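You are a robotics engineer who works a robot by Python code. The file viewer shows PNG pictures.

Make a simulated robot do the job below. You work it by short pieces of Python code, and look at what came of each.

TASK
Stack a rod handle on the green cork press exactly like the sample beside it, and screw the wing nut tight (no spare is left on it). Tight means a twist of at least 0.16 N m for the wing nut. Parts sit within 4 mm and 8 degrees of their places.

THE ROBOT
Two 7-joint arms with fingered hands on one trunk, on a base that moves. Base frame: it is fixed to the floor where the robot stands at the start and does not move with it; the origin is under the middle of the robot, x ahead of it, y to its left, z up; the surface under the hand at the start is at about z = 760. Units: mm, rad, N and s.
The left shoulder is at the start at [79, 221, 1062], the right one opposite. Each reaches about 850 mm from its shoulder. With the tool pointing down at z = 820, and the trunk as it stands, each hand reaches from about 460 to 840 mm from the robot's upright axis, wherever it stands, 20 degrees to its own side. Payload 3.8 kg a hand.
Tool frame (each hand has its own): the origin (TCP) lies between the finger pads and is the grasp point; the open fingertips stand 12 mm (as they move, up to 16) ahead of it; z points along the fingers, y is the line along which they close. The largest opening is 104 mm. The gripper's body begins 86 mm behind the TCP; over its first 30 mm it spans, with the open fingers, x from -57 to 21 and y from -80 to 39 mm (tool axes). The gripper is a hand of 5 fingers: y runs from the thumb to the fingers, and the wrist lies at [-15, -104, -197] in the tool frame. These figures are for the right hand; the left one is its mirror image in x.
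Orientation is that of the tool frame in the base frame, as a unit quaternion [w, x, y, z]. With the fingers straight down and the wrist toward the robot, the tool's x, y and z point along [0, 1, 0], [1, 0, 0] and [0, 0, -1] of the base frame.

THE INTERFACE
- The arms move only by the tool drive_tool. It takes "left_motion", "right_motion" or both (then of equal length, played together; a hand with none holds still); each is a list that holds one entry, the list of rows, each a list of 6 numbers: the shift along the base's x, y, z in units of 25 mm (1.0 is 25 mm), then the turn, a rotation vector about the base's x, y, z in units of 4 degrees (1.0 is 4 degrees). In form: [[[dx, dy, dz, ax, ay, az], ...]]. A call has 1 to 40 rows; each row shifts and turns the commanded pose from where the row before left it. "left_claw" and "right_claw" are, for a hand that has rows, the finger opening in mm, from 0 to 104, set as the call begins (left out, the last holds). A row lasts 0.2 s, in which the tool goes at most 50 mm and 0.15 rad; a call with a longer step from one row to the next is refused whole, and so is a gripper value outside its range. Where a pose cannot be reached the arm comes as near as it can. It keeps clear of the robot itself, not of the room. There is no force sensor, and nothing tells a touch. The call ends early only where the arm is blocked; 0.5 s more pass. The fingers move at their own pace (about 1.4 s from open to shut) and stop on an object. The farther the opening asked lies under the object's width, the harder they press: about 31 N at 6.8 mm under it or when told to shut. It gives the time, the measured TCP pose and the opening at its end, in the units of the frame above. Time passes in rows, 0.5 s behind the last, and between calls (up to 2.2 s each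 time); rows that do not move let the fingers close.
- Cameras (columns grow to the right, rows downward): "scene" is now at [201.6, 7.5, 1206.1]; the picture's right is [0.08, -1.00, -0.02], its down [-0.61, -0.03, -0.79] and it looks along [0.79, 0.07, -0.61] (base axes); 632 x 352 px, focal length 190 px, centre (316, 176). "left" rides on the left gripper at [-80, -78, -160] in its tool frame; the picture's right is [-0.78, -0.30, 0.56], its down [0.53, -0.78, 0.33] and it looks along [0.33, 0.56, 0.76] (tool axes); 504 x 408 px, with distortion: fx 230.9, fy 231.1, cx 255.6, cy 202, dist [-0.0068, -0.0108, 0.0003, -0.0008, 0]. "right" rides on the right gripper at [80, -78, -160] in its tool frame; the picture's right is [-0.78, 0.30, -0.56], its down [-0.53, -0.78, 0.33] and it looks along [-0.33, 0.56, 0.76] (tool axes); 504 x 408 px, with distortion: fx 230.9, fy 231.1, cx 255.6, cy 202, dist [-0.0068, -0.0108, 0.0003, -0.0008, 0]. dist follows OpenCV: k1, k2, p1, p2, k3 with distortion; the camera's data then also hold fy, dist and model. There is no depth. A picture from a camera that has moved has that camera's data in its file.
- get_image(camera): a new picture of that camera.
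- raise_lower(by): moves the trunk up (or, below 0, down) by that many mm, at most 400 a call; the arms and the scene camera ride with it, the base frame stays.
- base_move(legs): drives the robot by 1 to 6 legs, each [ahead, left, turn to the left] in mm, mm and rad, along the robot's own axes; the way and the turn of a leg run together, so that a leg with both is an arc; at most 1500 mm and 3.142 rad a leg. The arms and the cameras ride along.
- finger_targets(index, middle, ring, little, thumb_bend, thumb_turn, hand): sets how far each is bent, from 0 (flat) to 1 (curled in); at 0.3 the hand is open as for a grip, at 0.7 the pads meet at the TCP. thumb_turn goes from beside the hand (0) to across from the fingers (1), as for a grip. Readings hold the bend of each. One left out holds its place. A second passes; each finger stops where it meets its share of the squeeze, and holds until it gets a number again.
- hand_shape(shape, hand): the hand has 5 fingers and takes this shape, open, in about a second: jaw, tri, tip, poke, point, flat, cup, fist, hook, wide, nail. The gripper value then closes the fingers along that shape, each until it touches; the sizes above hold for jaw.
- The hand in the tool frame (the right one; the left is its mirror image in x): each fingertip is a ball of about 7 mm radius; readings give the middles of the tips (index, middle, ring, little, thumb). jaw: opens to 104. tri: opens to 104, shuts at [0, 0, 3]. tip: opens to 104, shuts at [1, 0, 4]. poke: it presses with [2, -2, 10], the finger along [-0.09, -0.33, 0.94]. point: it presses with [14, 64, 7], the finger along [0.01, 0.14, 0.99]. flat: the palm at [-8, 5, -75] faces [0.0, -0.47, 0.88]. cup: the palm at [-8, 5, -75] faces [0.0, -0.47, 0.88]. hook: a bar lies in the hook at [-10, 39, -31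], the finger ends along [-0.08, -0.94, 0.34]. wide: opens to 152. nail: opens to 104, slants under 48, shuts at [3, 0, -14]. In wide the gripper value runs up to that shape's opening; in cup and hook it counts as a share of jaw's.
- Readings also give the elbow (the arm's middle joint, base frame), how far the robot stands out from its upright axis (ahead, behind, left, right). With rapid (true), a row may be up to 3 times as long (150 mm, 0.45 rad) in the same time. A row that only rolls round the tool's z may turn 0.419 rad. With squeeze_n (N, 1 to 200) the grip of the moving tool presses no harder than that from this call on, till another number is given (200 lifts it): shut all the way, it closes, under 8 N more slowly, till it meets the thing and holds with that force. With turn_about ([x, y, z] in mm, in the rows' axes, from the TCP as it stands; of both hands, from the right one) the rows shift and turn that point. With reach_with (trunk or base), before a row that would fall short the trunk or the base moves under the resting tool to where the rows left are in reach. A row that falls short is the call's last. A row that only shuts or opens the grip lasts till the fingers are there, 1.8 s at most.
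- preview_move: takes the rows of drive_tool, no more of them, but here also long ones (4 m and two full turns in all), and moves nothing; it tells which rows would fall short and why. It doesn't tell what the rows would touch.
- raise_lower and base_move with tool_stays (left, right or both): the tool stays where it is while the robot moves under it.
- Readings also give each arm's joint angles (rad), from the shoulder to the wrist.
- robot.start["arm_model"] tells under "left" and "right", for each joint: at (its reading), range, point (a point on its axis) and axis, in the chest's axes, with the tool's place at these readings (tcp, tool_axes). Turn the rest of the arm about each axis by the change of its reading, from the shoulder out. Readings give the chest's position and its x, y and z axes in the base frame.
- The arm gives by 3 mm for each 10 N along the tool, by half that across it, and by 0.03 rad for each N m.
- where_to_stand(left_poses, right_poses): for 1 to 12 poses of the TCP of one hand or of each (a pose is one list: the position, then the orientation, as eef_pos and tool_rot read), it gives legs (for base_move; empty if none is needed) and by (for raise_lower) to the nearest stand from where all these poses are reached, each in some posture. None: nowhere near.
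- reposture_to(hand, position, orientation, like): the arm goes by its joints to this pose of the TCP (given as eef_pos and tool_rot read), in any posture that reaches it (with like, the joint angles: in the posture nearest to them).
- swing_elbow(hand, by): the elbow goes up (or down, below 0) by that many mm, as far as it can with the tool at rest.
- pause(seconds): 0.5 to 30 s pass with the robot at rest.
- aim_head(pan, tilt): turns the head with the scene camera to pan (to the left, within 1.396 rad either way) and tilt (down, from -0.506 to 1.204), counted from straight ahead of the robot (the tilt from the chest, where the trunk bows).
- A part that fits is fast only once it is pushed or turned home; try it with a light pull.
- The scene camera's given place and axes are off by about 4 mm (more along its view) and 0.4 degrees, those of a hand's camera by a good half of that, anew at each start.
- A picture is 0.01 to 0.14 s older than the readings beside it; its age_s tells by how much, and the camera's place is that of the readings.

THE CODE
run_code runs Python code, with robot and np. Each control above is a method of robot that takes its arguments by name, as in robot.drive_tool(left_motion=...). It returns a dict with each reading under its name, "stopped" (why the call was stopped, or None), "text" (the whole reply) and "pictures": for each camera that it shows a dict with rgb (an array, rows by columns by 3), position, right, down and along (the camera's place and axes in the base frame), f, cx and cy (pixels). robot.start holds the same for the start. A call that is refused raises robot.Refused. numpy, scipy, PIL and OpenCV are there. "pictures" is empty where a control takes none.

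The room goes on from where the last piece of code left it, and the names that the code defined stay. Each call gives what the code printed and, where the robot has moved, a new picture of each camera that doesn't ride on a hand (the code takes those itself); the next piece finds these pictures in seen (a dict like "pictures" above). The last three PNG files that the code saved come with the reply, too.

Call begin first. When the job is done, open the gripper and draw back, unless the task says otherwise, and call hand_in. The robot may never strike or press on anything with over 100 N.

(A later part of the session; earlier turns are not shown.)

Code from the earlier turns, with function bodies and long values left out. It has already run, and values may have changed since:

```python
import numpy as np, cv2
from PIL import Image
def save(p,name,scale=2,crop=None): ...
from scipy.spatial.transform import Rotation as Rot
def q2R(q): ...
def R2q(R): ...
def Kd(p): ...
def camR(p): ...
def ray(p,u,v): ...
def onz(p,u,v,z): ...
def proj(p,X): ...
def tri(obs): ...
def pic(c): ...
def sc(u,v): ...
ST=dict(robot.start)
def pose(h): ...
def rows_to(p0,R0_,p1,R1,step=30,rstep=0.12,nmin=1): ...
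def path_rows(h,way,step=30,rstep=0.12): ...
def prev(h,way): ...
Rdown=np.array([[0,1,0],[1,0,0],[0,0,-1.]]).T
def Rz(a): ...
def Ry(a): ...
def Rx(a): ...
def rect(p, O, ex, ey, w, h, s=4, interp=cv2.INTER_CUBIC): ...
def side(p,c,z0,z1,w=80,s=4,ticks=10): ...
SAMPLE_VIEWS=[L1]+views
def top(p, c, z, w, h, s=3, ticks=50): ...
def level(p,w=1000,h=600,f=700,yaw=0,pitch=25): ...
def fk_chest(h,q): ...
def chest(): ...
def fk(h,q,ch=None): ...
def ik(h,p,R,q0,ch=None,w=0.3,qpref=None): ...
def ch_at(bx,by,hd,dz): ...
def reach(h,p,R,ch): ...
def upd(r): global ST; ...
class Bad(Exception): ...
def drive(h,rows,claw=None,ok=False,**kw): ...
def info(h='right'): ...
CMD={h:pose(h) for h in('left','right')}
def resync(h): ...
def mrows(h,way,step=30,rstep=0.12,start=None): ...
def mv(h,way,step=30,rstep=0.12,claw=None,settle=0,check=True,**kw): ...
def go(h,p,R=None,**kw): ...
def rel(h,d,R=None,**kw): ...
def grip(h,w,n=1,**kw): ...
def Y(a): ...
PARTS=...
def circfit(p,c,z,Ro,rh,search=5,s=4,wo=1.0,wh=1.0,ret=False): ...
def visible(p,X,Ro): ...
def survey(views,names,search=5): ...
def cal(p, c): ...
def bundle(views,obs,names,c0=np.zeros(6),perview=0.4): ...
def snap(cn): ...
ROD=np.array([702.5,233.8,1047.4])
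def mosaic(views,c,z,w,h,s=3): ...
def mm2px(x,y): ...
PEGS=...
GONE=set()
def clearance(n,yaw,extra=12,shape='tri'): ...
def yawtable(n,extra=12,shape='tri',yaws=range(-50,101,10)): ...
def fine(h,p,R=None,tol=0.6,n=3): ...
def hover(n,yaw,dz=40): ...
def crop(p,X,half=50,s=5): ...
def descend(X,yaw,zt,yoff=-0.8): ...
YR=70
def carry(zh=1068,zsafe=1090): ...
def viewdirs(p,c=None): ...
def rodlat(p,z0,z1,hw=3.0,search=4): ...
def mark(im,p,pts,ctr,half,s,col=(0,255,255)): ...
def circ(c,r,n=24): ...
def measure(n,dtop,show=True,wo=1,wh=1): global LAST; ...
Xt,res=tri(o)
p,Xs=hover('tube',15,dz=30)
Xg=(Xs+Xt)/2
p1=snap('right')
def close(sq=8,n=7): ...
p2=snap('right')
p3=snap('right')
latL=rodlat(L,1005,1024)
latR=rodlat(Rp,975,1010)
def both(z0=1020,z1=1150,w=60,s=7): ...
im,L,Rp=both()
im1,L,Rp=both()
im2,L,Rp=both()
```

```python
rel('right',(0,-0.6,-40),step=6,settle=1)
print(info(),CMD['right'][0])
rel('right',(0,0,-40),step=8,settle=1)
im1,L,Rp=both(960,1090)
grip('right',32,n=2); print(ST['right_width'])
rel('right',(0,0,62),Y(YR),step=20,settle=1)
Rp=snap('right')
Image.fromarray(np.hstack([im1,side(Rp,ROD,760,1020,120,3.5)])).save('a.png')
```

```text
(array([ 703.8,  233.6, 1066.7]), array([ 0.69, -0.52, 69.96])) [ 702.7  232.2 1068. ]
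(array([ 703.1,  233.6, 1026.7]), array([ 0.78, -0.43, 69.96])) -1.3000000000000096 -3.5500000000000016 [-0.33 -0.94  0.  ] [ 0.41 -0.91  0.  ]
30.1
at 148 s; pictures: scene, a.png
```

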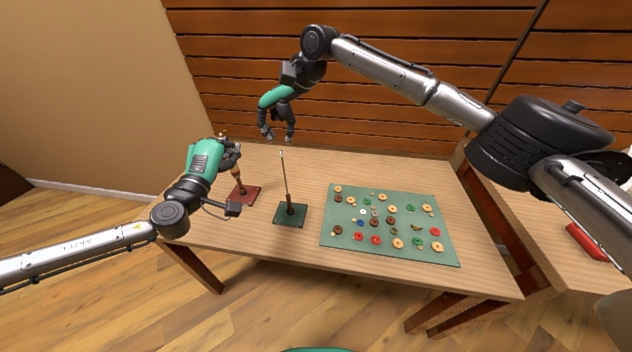

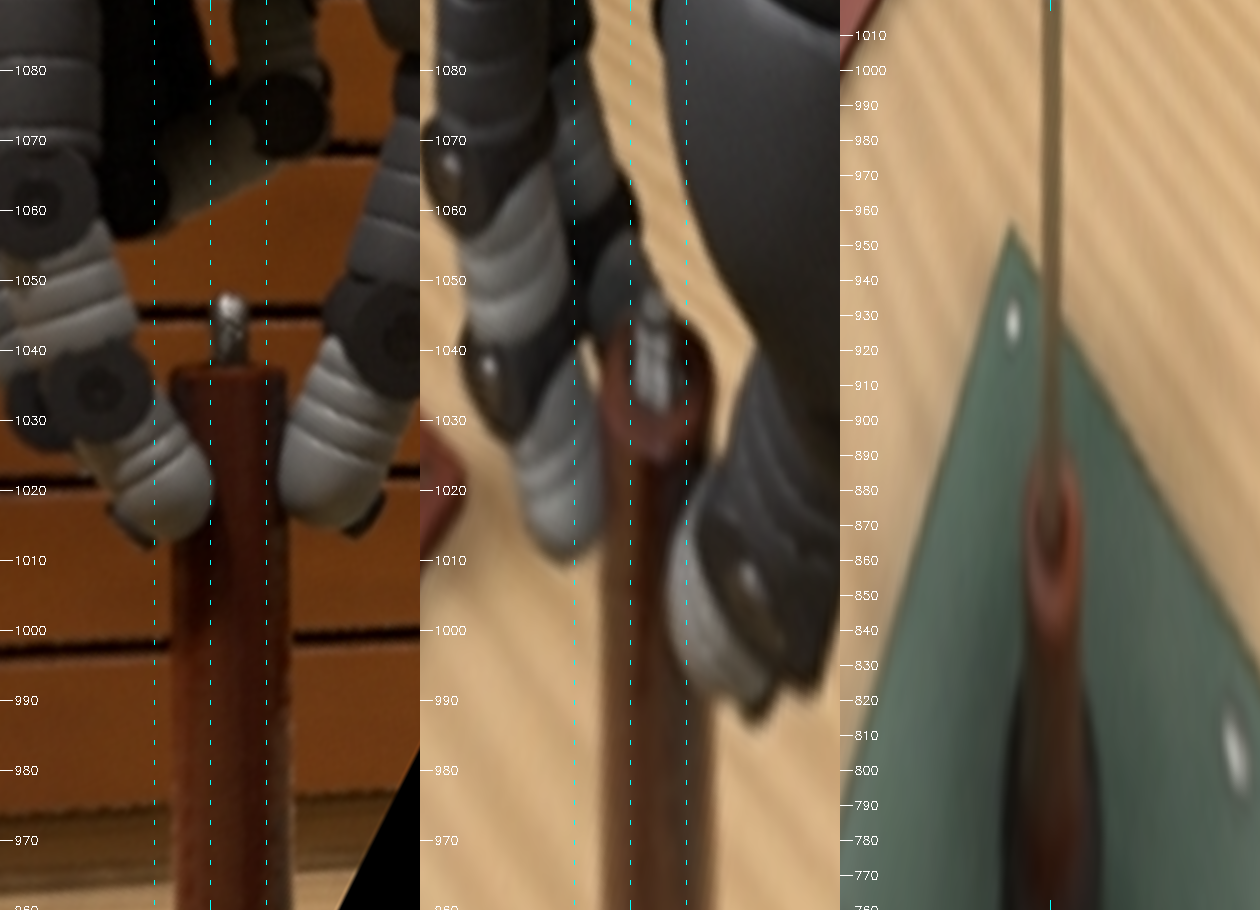

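```python
def YT(yaw,t): return Y(yaw)@Ry(t)
print(yawtable('brass',12,'tip'))
PARTS['brass'][3]=11.8; PARTS['brass'][4]=9.3
x,y,z=PARTS['brass'][:3]
mv('right',[((690,90,1085),Y(60)),((x,y,900),Y(70))],step=45)
upd(robot.hand_shape(shape='tip',hand='right'))
Rb=YT(72,21); print(Rb[:,0])
go('right',(x,y,z+35),Rb,step=20,claw=38,settle=2)
p=snap('right'); Xs,s_=circfit(p,(x,y),z,11.8,9.3,4); print(Xs,PARTS['brass'],info(),ST['right_fingertips'],ST['right_joint angles'])
im=crop(p,Xs,70,5); mark(im,p,circ(Xs,11.8),Xs,70,5)
Image.fromarray(im).save('a.png')
```

```text
-50:2 -40:-2 -30:-5 -20:-8 -10:-11 0:-13 10:-11 20:-7 30:-3 40:2 50:7 60:11 70:14 80:15 90:12 100:9
[-0.89  0.29  0.36]
[ 625.97 -118.11  780.39] [np.float64(624.502191208232), np.float64(-118.2308536534284), np.float64(780.3933065367938), 11.8, 9.3] (array([ 623.1, -118.9,  813.6]), array([18.11, 13.24, 71.24])) [[0.5, 24.6, 4.1], [-8.7, -3.7, -47.2], [-25.0, -7.8, -56.5], [-36.0, -7.8, -62.2], [0.1, -27.6, 3.2]] [1.114, 0.942, -1.333, 1.229, 2.108, -1.243, -1.103]
at 154 s; pictures: scene, a.png
```

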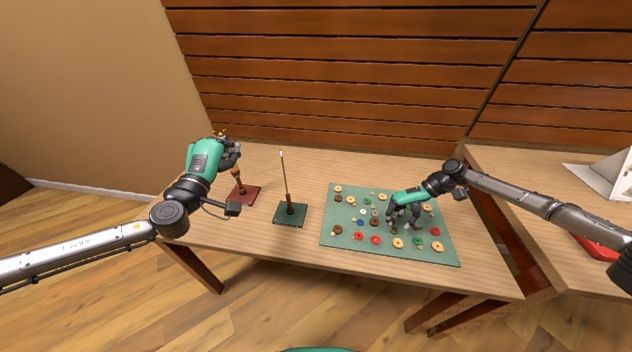

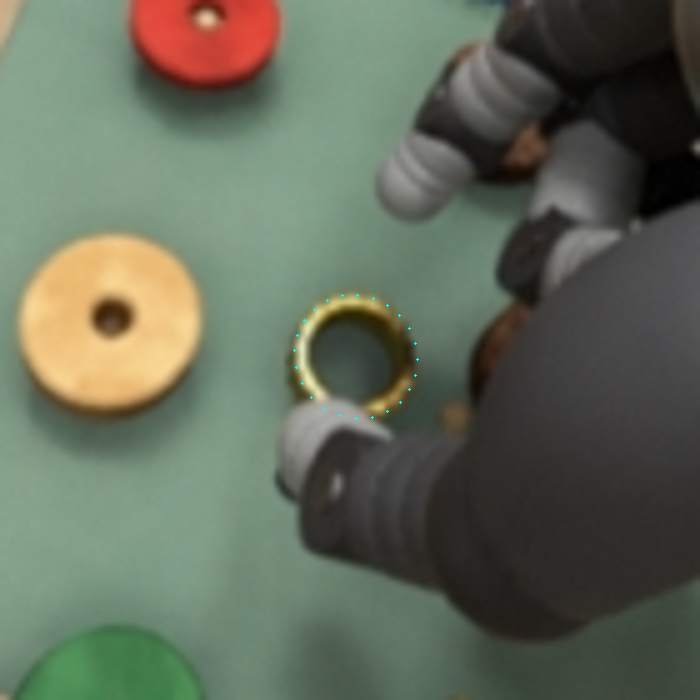

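```python
def descendR(X,R,zt,G=(0.3,0.0,3.3)):
    g=R@np.array(G); T=np.array([X[0]-g[0],X[1]-g[1],zt])
    off=CMD['right'][0]-pose('right')[0]
    go('right',T+off+[0,0,12],R,step=15,settle=1)
    off=CMD['right'][0]-pose('right')[0]
    go('right',T+off,R,step=6,settle=1)
    print('target',T,'at',pose('right')[0],'cmd-meas',CMD['right'][0]-pose('right')[0])
    return T
T=descendR((625.0,-118.2),Rb,781.0,(0.3,-0.8,3.3))
p1=snap('right'); close(8); p2=snap('right')
rel('right',(0,0,32),step=8,settle=1); print(ST['right_width'])
p3=snap('right')
Image.fromarray(np.hstack([crop(q,q['tcp'],50,5) for q in (p1,p2,p3)])).save('a.png')
```

```text
target [ 626.64 -117.89  781.  ] at [ 625.6 -118.1  783. ] cmd-meas [ 1.38 -0.51 -1.11]
closed 17.3 [[-0.4, 14.2, 4.1], [-7.8, -3.0, -58.5], [0.9, -20.4, 2.9]] [ 627.1 -118.9  782.1]
16.7
at 159 s; pictures: scene, a.png
```

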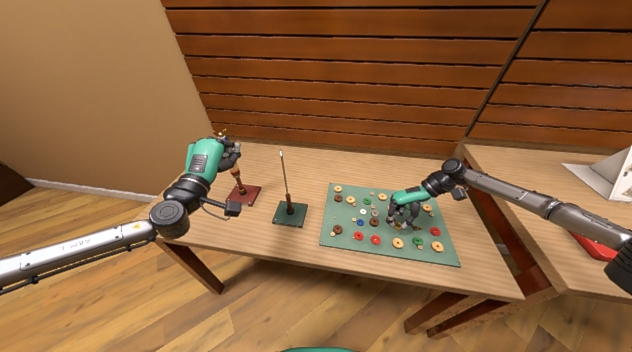

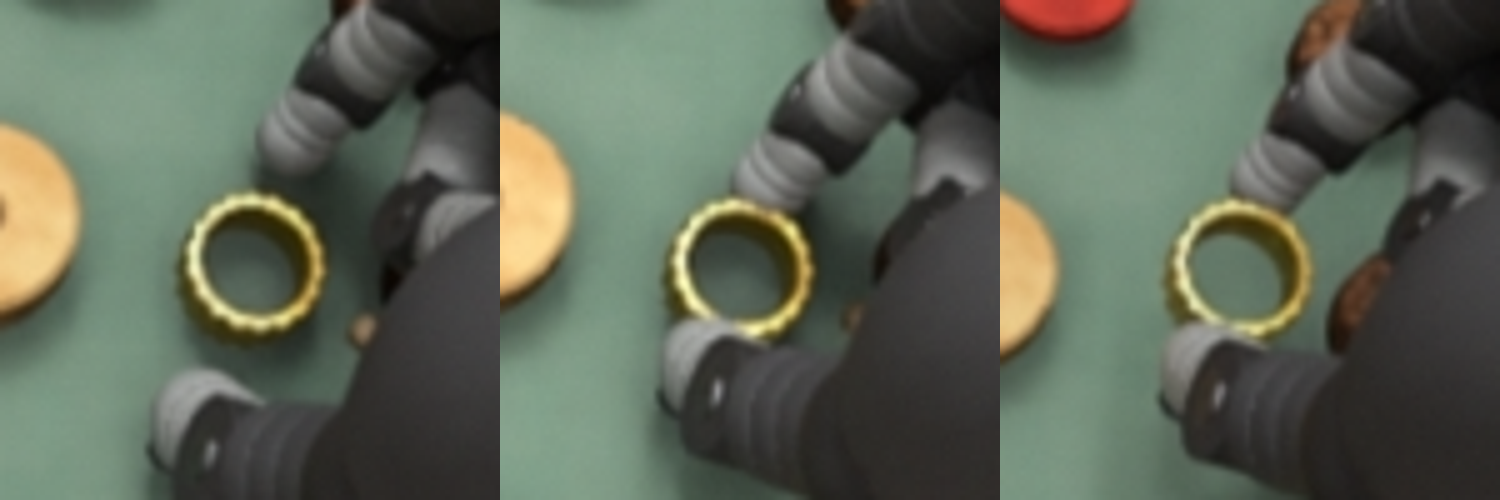

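```python
GONE.add('brass')
Rb2=YT(45,21)
for z in (1070,950,850): print(ik('right',np.array([ROD[0],ROD[1],z]),Rb2,ST['right_joint angles']))
p0=CMD['right'][0]
mv('right',[((p0[0],p0[1],880),None,25),((680,20,1060),YT(50,21)),((695,150,1090),Rb2),((ROD[0],ROD[1],1090),Rb2,30),((ROD[0],ROD[1],1068),Rb2,12)],step=40,settle=2)
e=measure('brass',-1.7); print(ST['right_joint angles'])
save(LAST[1],'left.png',2)
```

```text
(array([ 1.67,  0.34, -1.42,  1.31,  1.74, -1.02,  0.27]), 0.00141452481726902)
(array([ 1.45,  0.34, -1.44,  1.3 ,  1.6 , -0.87,  0.21]), 0.0017247103808350282)
(array([ 1.3 ,  0.28, -1.5 ,  1.17,  1.59, -0.73,  0.07]), 0.0018966870344025186)
brass: tcp [ 702.   236.  1067.7] ring [ 698.82  233.17 1066.  ] latR -1.30 latL 1.20 err [-3.03 -1.75] expect left lateral 2.65 w 19.2
[1.642, 0.335, -1.398, 1.314, 1.71, -1.023, 0.269]
at 163 s; pictures: scene, a.png, left.png
```

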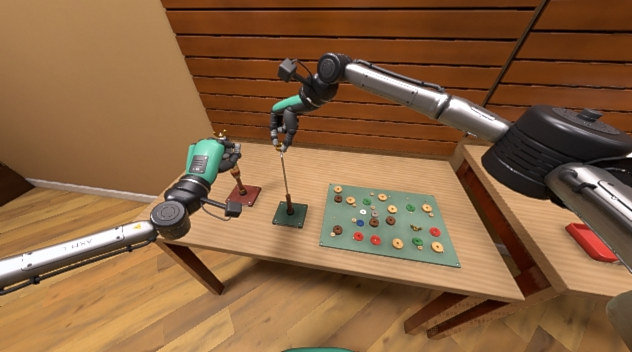

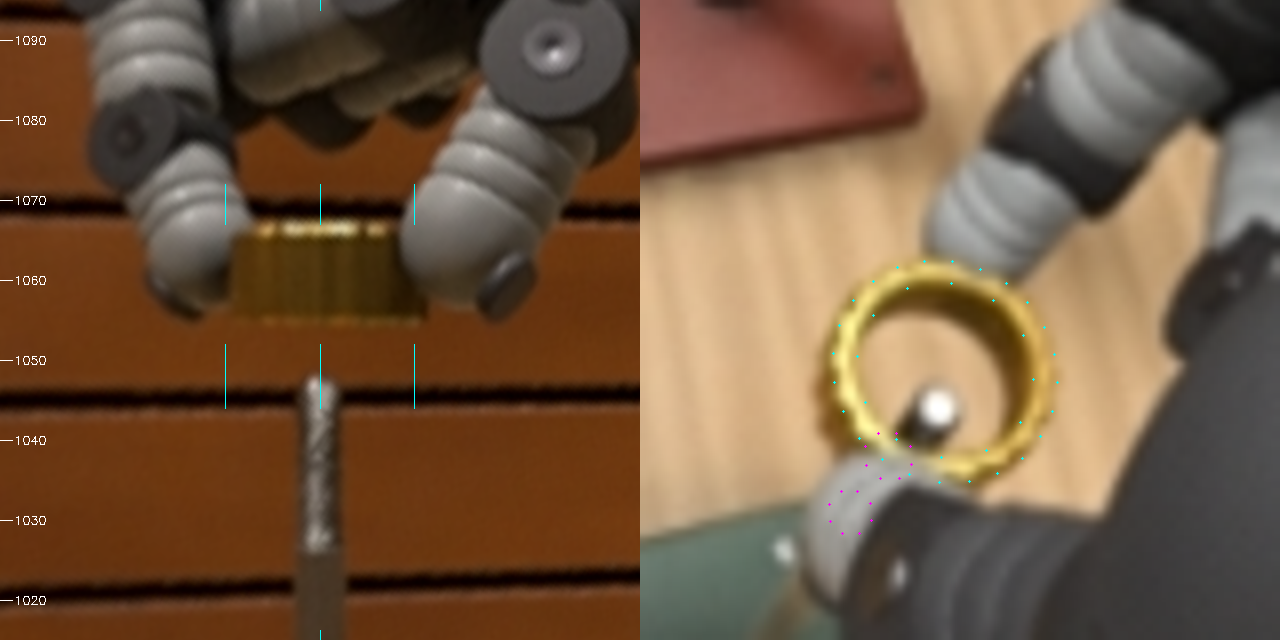

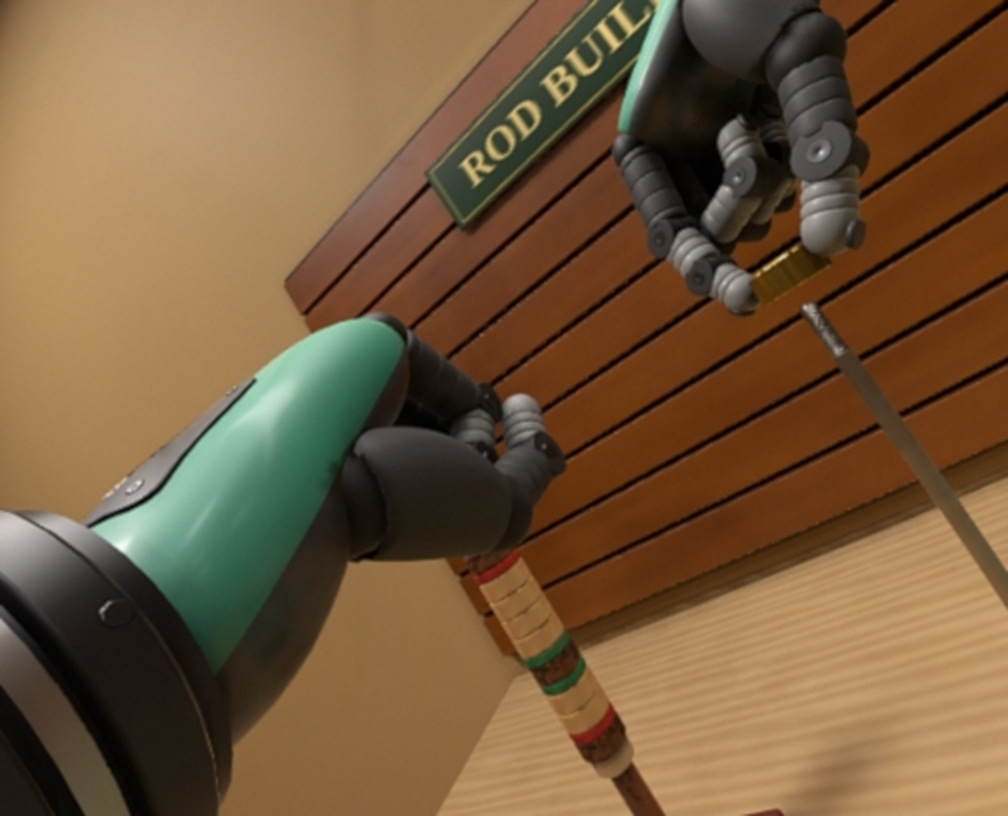

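```python
rel('right',(2.8,0.5,-45),step=10,settle=1)
ims=[]
for i in range(3):
    Rp=snap('right'); L=snap('left'); print(info(),CMD['right'][0]-pose('right')[0],ST['right_width'])
    a=crop(Rp,Rp['tcp']+[0,0,40],90,3); b=side(L,ROD,930,1110,180,3); ims.append(np.vstack([a,b]))
    if i<2: rel('right',(0,0,-30),step=10,settle=1)
Image.fromarray(np.hstack(ims)).save('a.png')
```

```text
(array([ 704.5,  235.5, 1020.1]), array([19.81,  8.11, 44.8 ])) [ 0.8 -1.2  2.9] 19.2
(array([705.6, 235. , 990.8]), array([19.9 ,  8.19, 44.65])) [-0.3 -0.7  2.2] 19.2
(array([705.8, 235.6, 962.1]), array([19.74,  8.2 , 44.65])) [-0.5 -1.3  0.9] 19.2
at 167 s; pictures: scene, a.png
```

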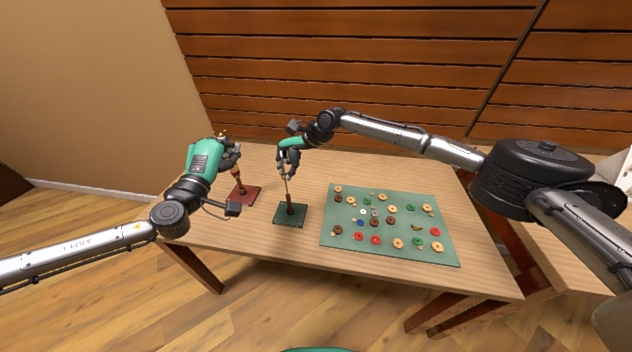

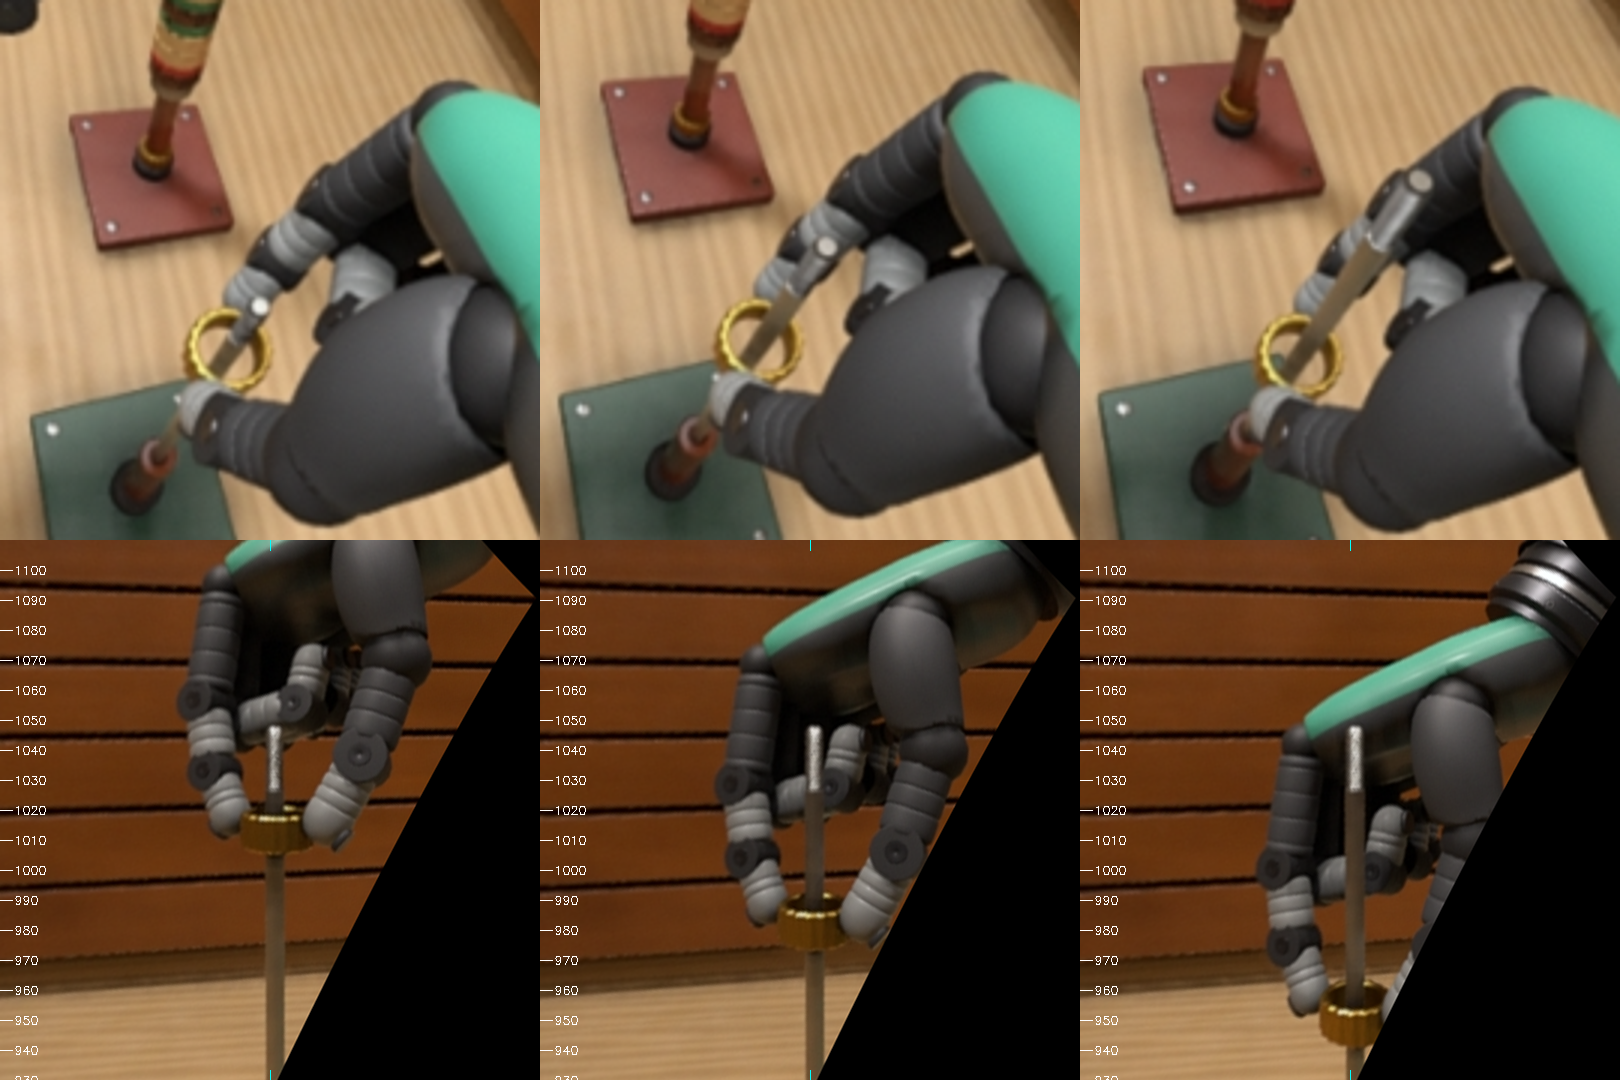

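```python
LHOME=(CMD['left'][0].copy(),CMD['left'][1].copy())
rel('right',(0,0,-30),step=10,settle=1); print(info(),CMD['right'][0]-pose('right')[0])
go('left',(690,360,875),step=30,settle=1); print(ST['left_elbow'])
rel('right',(0,0,-44),step=10,settle=2); print(info(),CMD['right'][0]-pose('right')[0])
def both2(z0,z1,w=60,s=7,lz=(820,850),hw=8,marks=(-12,-8,0,8,12)):
    L=snap('left'); Rp=snap('right')
    latL=rodlat(L,lz[0],lz[1],hw)
    a=side(L,ROD+viewdirs(L)[1]*latL,z0,z1,w,s)
    for dx in marks:
        for y in range(0,a.shape[0],20): cv2.line(a,(int((w/2+dx)*s),y),(int((w/2+dx)*s),y+4),(0,255,255),1)
    b=cv2.resize(crop(Rp,Rp['tcp'],35,8),(a.shape[0],a.shape[0]))
    print(info(),latL,viewdirs(L)[1],viewdirs(Rp)[1])
    return np.hstack([a,b]),L,Rp
im,L,Rp=both2(820,920); Image.fromarray(im).save('a.png'); save(Rp,'right.png',1.5)
```

```text
(array([704.4, 235.6, 932.8]), array([19.82,  8.11, 44.65])) [ 0.9 -1.3  0.2]
[285.7, 602.6, 1059.8]
(array([705.5, 235.3, 888.3]), array([19.73,  8.19, 44.81])) [-0.2 -1.   0.7]
(array([705.5, 235.3, 888.3]), array([19.73,  8.19, 44.81])) 2.5499999999999767 [-0.31 -0.95  0.  ] [ 0.52 -0.86  0.  ]
at 171 s; pictures: scene, a.png, right.png
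```

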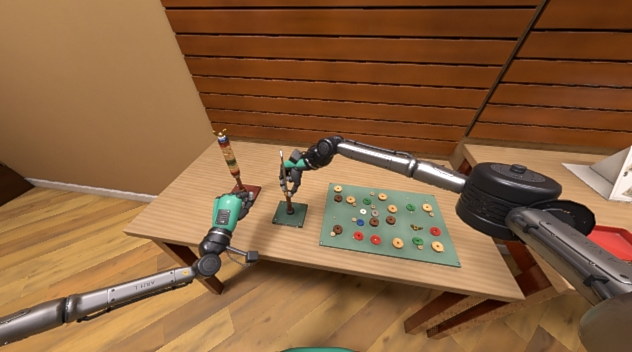

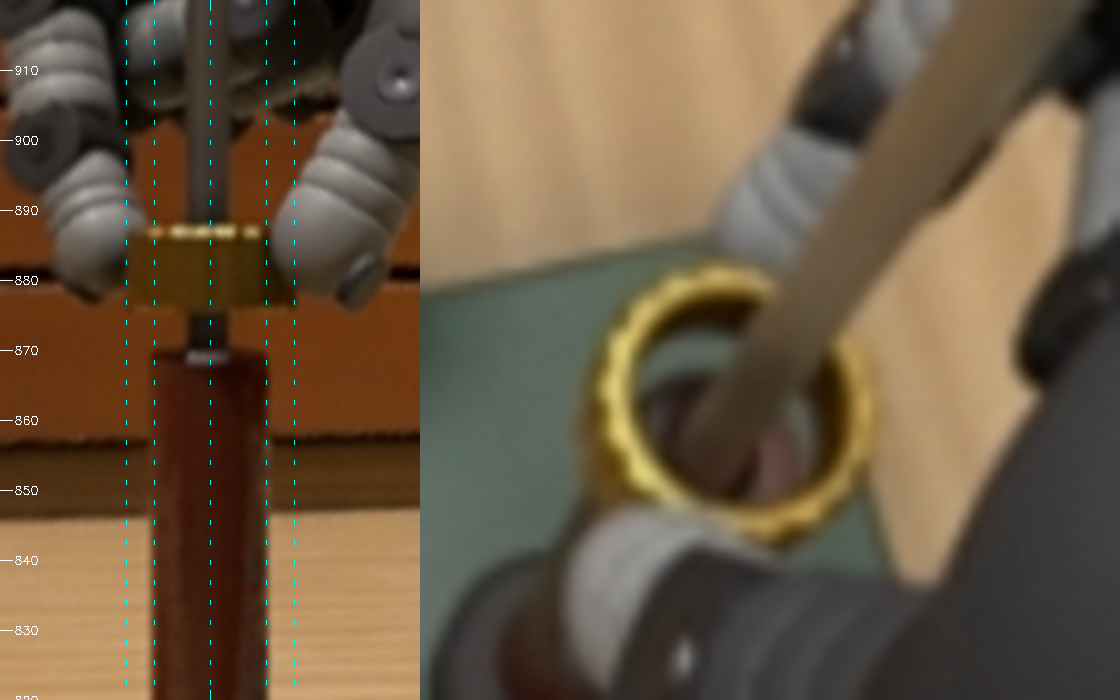

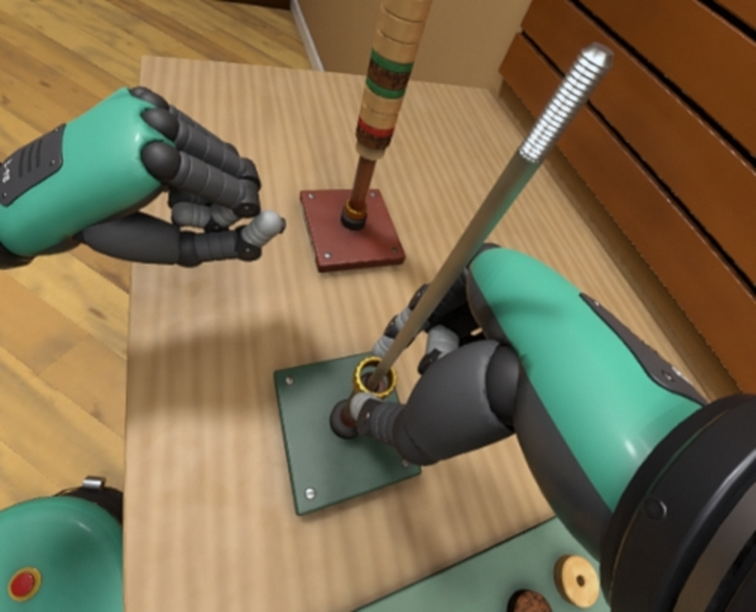

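```python
rel('right',(1.0,-0.2,-4),settle=2); im1,L,Rp=both2(820,920,s=5)
rel('right',(0,0,-10),step=2.5,settle=2); im2,L,Rp=both2(820,920,s=5); print(CMD['right'][0]-pose('right')[0],ST['right_width'])
Image.fromarray(np.vstack([im1,im2])).save('a.png')
```

```text
(array([706.1, 233.9, 883.8]), array([19.9 ,  8.19, 44.65])) 2.449999999999977 [-0.31 -0.95  0.  ] [ 0.53 -0.85  0.  ]
(array([705.8, 234.3, 873. ]), array([19.9 ,  8.19, 44.65])) 2.2999999999999776 [-0.31 -0.95  0.  ] [ 0.53 -0.85  0.  ]
[ 0.5 -0.2  2. ] 19.2
at 173 s; pictures: scene, a.png
```

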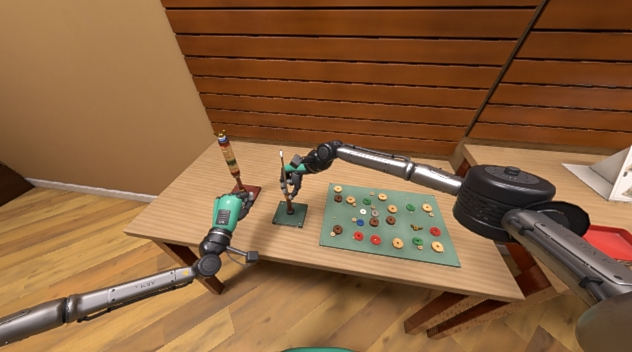

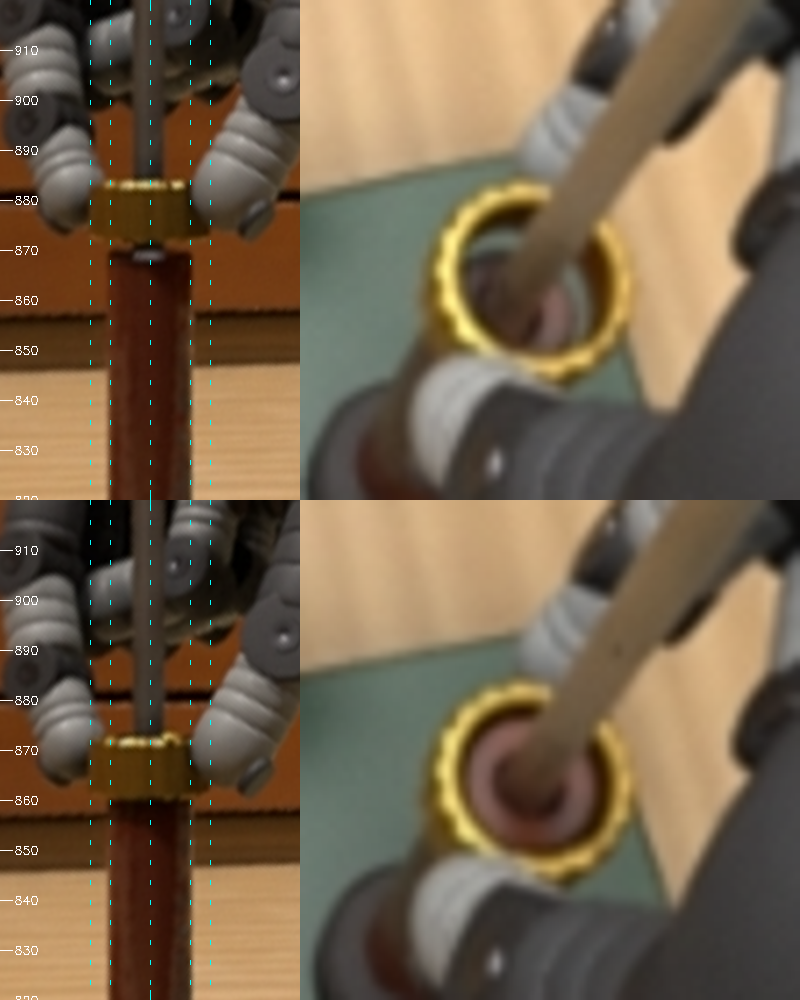

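```python
rel('right',(0,0,-14),step=4,settle=1)
grip('right',40,n=2); print(ST['right_width'])
rel('right',(0,0,60),step=15)
go('right',(CMD['right'][0][0],CMD['right'][0][1],1090),step=30,settle=1)
L=snap('left')
Image.fromarray(np.hstack([side(L,ROD,760,920,80,5),side(SAMPLE_VIEWS[3],(791,428),760,920,80,5)])).save('a.png')
```

```text
39.6
at 179 s; pictures: scene, a.png
```

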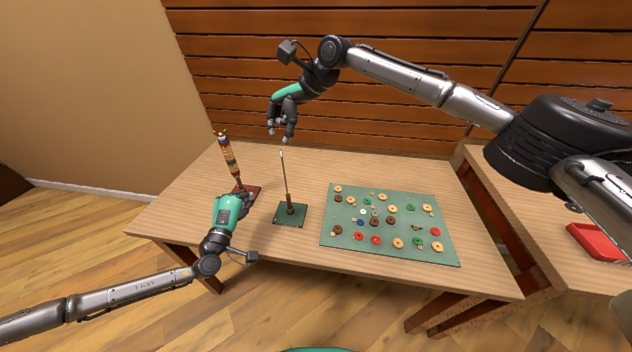

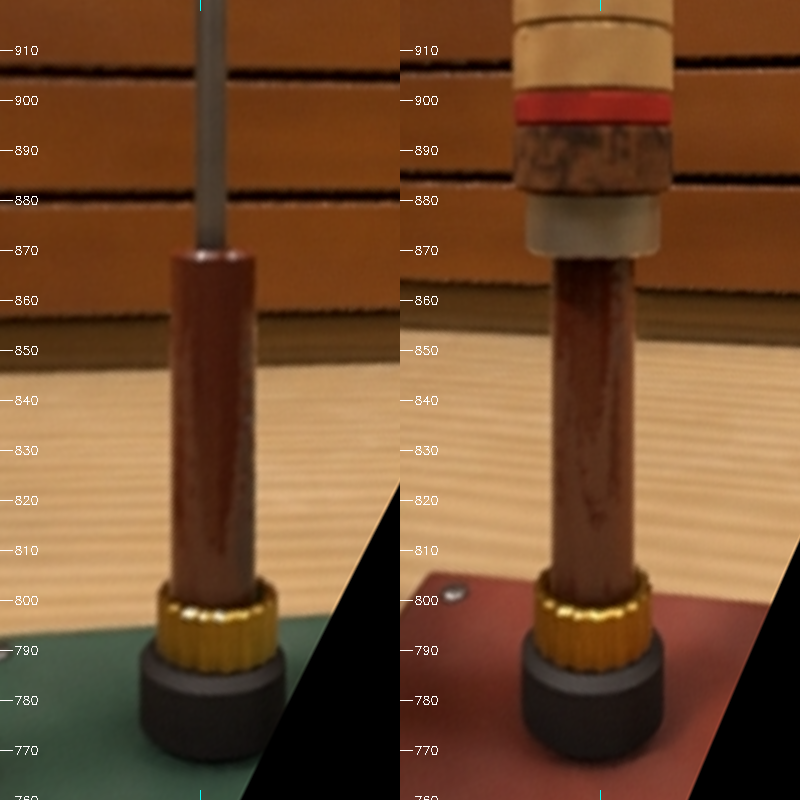

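```python
go('left',LHOME[0],LHOME[1],step=30,settle=1)
mv('right',[((700,150,1090),Y(60))],step=30)
PARTS['gray'][3]=13.5
def clearance(n,yaw,extra=12,shape='tri',who=False):
    x,y,z,Ro,rh=PARTS[n]; R=Y(yaw); pts=[]
    for t in np.linspace(Ro+7,Ro+extra/2+7+3,4):
        pts.append((0,-t-1,8.5))
        if shape=='tri': pts+= [(8.8,t-1.5,7.5),(-8.8,t-1.5,7.5)]
        else: pts.append((0,t,7.5))
    obs_=[(a,b,r_,'peg') for a,b,r_ in PEGS]+[(v[0],v[1],v[3] if m!='nut' else 19,m) for m,v in PARTS.items() if m!=n and m not in GONE]
    cl=(1e9,'')
    for a,b,r_ in pts:
        P=np.array([x,y,0])+R@np.array([a,b,0])
        cl=min(cl,min((np.hypot(P[0]-u,P[1]-v)-rr-r_,m) for u,v,rr,m in obs_))
    return cl if who else cl[0]
for sh in('tri','tip'): print(sh,yawtable('gray',10,sh,range(-70,111,5)))
for n in('brown1','brown2','brown3','brown4'): print(n,yawtable(n,10))
```

```text
tri -70:5 -65:3 -60:1 -55:-1 -50:-4 -45:-7 -40:-9 -35:-11 -30:-13 -25:-15 -20:-16 -15:-16 -10:-15 -5:-14 0:-11 5:-9 10:-10 15:-12 20:-12 25:-10 30:-8 35:-6 40:-4 45:-4 50:-5 55:-5 60:-5 65:-4 70:-3 75:-2 80:-3 85:-5 90:-5 95:-5 100:-4 105:-3 110:-2
tip -70:5 -65:3 -60:1 -55:-1 -50:-4 -45:-7 -40:-9 -35:-11 -30:-13 -25:-15 -20:-16 -15:-16 -10:-15 -5:-14 0:-13 5:-11 10:-9 15:-6 20:-4 25:-1 30:1 35:3 40:5 45:3 50:1 55:-1 60:-3 65:-4 70:-5 75:-5 80:-5 85:-4 90:-2 95:-0 100:2 105:4 110:6
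brown1 -50:0 -40:-3 -30:-7 -20:-8 -10:-6 0:-3 10:-5 20:-5 30:-2 40:2 50:-1 60:-5 70:-9 80:-10 90:-8 100:-4
brown2 -50:-14 -40:-13 -30:-9 -20:-5 -10:-1 0:3 10:7 20:9 30:10 40:13 50:10 60:6 70:2 80:-1 90:-5 100:-9
brown3 -50:-9 -40:-13 -30:-14 -20:-10 -10:-12 0:-14 10:-12 20:-7 30:-2 40:2 50:1 60:-2 70:-4 80:-3 90:-1 100:-4
brown4 -50:-1 -40:-3 -30:-2 -20:-0 -10:-2 0:-4 10:-7 20:-7 30:-5 40:-1 50:3 60:6 70:4 80:4 90:6 100:7
at 182 s; pictures: scene
```

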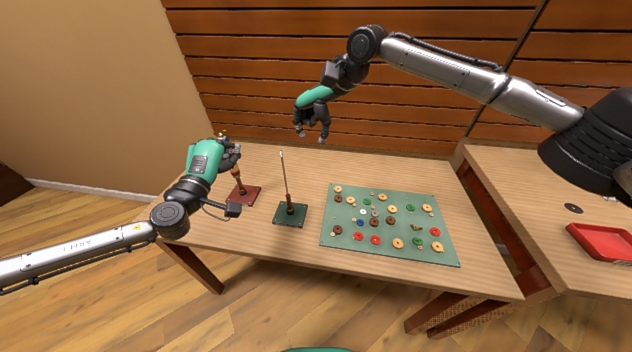

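```python
print(ik('right',np.array([694,-70,782]),Y(-68),ST['right_joint angles']))
upd(robot.hand_shape(shape='tri',hand='right'))
def hover(n,yaw,dz=36,extra=12):
    x,y,z,Ro,rh=PARTS[n]
    p0=CMD['right'][0]; way=[]
    if p0[1]>160: way+=[((p0[0],p0[1],max(p0[2],1085)),None)]
    if p0[1]>100: way+=[((680,70,1085),Y(55))]
    if yaw<0: way+=[((x*.5+330,min(y,-40),980),Y(10))]
    way+=[((x,y,880),Y(yaw)),((x,y,z+dz),Y(yaw),20)]
    mv('right',way,step=45,rstep=.14,settle=2,claw=2*Ro+extra)
    p=snap('right'); X,s_=circfit(p,(x,y),z,Ro,rh,4); print(n,'seen',X,'was',np.array(PARTS[n][:3]),'tcp',p['tcp'],ST['right_width'])
    return p,X
p,Xs=hover('gray',-68,extra=11)
print(ST['right_joint angles'])
im=crop(p,Xs,70,5); mark(im,p,circ(Xs,13.5),Xs,70,5); Image.fromarray(im).save('a.png')
```

```text
(array([ 1.26,  0.56, -1.65,  1.44,  0.72, -1.62,  2.21]), 0.001656330357472086)
gray seen [693.63 -71.46 781.75] was [693.81 -70.57 781.75] tcp [693.7 -71.4 817.8] 38.7
[1.335, 0.595, -1.651, 1.517, 0.778, -1.677, 2.199]
at 188 s; pictures: scene, a.png
```

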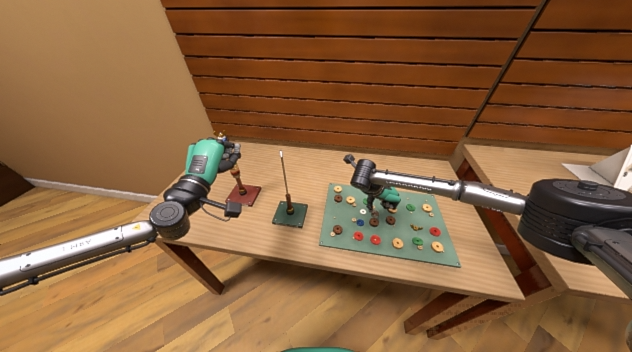

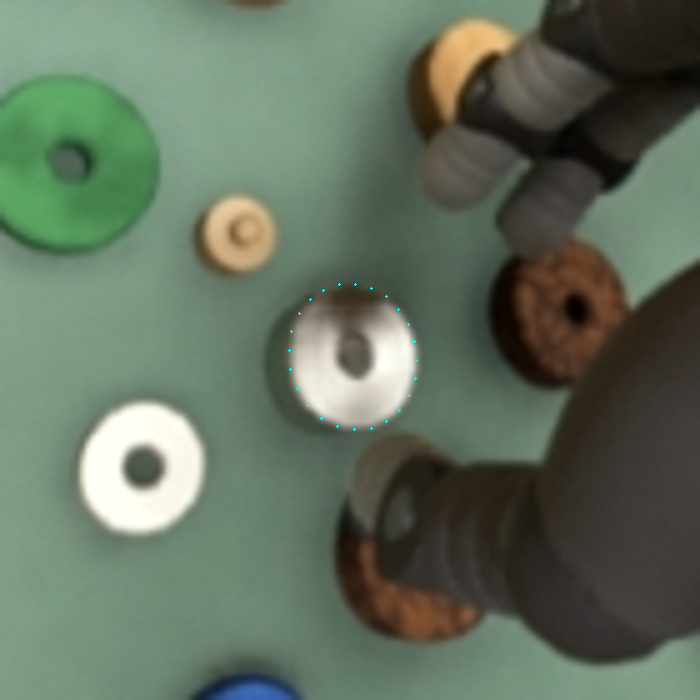

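```python
def pickup(n,Xs,yaw,zt=781.5,sq=8,yoff=0.3):
    Xg=(np.array(Xs)+np.array(PARTS[n][:3]))/2
    T=descend(Xg,yaw,zt,yoff=yoff)
    p1=snap('right'); close(sq); p2=snap('right'); dtop=PARTS[n][2]-p2['tcp'][2]
    rel('right',(0,0,32),step=8,settle=1); print('lifted',ST['right_width'],'dtop',round(dtop,2))
    p3=snap('right')
    Image.fromarray(np.hstack([crop(q,q['tcp'],50,4) for q in (p1,p2,p3)])).save('p.png')
    return dtop
def carry(zh=1068,zsafe=1090):
    p0,R0_=CMD['right']; way=[((p0[0],p0[1],max(p0[2],870)),None,25)]
    yaw=np.degrees(Rot.from_matrix(R0_@Rdown.T).as_rotvec()[2])
    if yaw<0: way+=[((p0[0]*.5+330,min(p0[1],-40),980),Y(10))]
    way+=[((680,min(p0[1],70)*0.5+30,zsafe-20),Y(60)),((695,150,zsafe),Y(YR)),((ROD[0]+1,ROD[1],zsafe),Y(YR),30),((ROD[0]+1,ROD[1],zh),Y(YR),12)]
    mv('right',way,step=40,rstep=.13,settle=2)
dtop=pickup('gray',Xs,-68)
assert ST['right_width']>12
GONE.add('gray'); carry(); e=measure('gray',dtop)
```

```text
target [693.84 -71.29 781.5 ] at [694.6 -73.  782.1] cmd-meas [-1.12  0.95  0.35]
closed 18.8 [[8.5, 15.8, 4.2], [-9.1, 16.4, 4.0], [0.4, -19.8, 3.4]] [694.5 -73.  782.3]
lifted 18.6 dtop -0.55
gray: tcp [ 704.5  233.5 1067.2] ring [ 701.89  233.08 1066.65] latR -0.45 latL 2.30 err [-0.44 -1.14] expect left lateral 1.22 w 17.7
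at 200 s; pictures: scene, p.png, a.png
```

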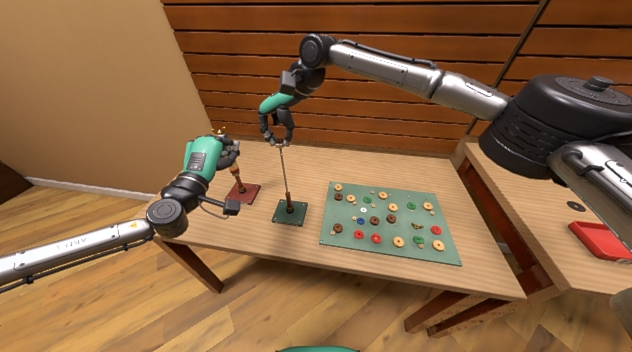

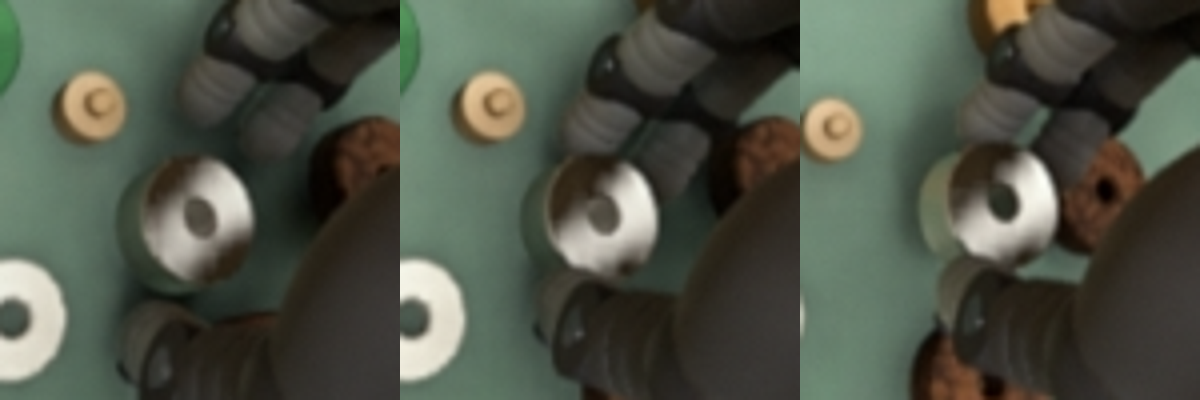

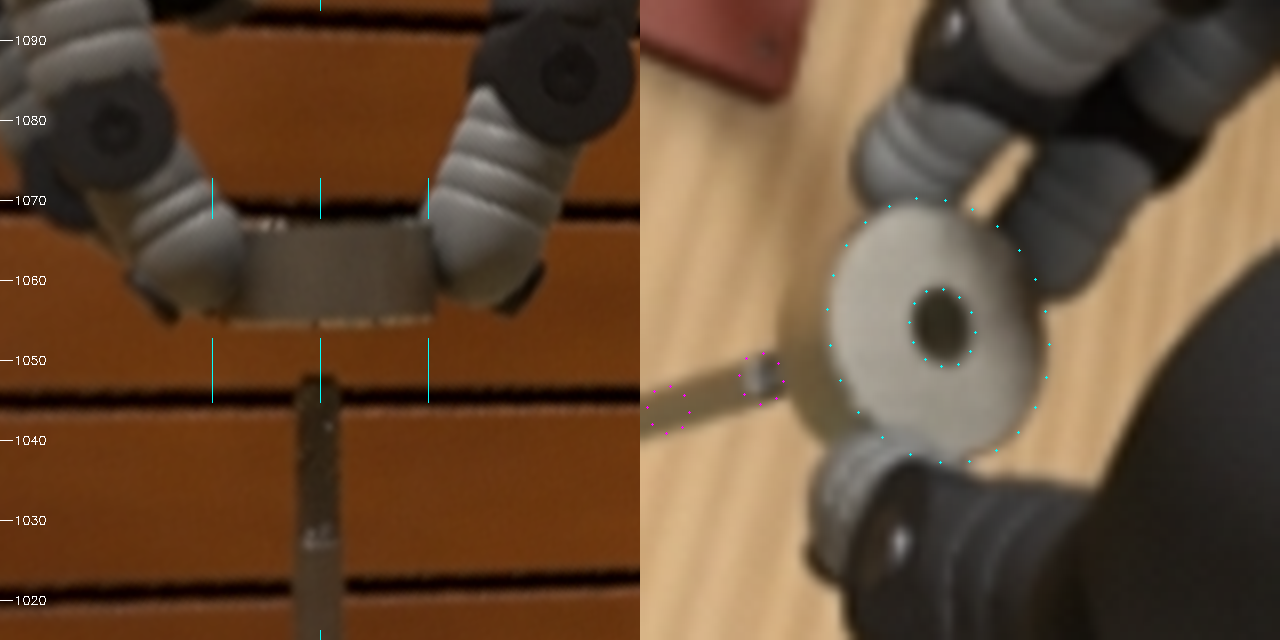

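```python
def ringpix(n,dtop):
    Rp=LAST[0]; _,_,_,Ro,rh=PARTS[n]
    C,_=circfit(Rp,Rp['tcp'][:2],Rp['tcp'][2]+dtop,Ro,rh,4); return proj(Rp,C)[0]
def align(n,dtop,thick,e,gap=3.0):
    zt=ROD[2]+gap+thick-dtop
    dz=zt-pose('right')[0][2]
    rel('right',(-e[0]*.85,-e[1]*.85,dz),settle=2,step=6); e=measure(n,dtop)
    for i in range(4):
        if np.linalg.norm(e)<0.65: break
        rel('right',(-e[0]*.7,-e[1]*.7,0),settle=2); e=measure(n,dtop)
    return e
def insert(n,dtop,thick,depth=30,release=True):
    A=LAST[2]; u0=ringpix(n,dtop); z0=pose('right')[0][2]
    rel('right',(0,0,-9),step=2.5,settle=2); e=measure(n,dtop,False); u1=ringpix(n,dtop); B=LAST[2]
    dz=z0-pose('right')[0][2]; print('shift px',u1-u0,'went',dz)
    def out(ims): Image.fromarray(np.vstack([cv2.resize(i,(960,480),interpolation=cv2.INTER_AREA) for i in ims])).save('a.png')
    if np.linalg.norm(u1-u0)>2.2 or dz<6.5: out([A,B]); raise Bad('not entered?')
    rel('right',(-e[0]*.3,-e[1]*.3,-(depth-6)),step=5,settle=1); measure(n,dtop,False); C=LAST[2]
    out([A,B,C])
    if release: letgo(n)
def letgo(n):
    grip('right',2*PARTS[n][3]+12,n=2)
    go('right',(CMD['right'][0][0],CMD['right'][0][1],1088),step=20,settle=1)
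    L=snap('left'); Rp=snap('right')
    Image.fromarray(np.hstack([side(L,ROD,940,1070,70,4),cv2.resize(crop(Rp,(ROD[0],ROD[1],900),60,4),(520,520))])).save('b.png')
e=align('gray',dtop,12.3,e); insert('gray',dtop,12.3)
```

```text
gray: tcp [ 704.6  234.8 1063.1] ring [ 702.69  233.92 1062.55] latR 0.05 latL 2.30 err [0.17 0.16] expect left lateral -0.21 w 17.7
gray: tcp [ 704.5  234.9 1054.6] ring [ 701.16  234.01 1054.05] latR -0.05 latL 2.35 err [-1.32  0.16] expect left lateral 0.27 w 17.7
shift px [-0.04  0.06] went 8.5
gray: tcp [ 705.2  235.8 1030.6] ring [ 702.14  232.86 1030.05] latR 0.95 latL 2.20 err [-0.73 -0.06] expect left lateral 0.29 w 18.5
at 206 s; pictures: scene, a.png, b.png
```

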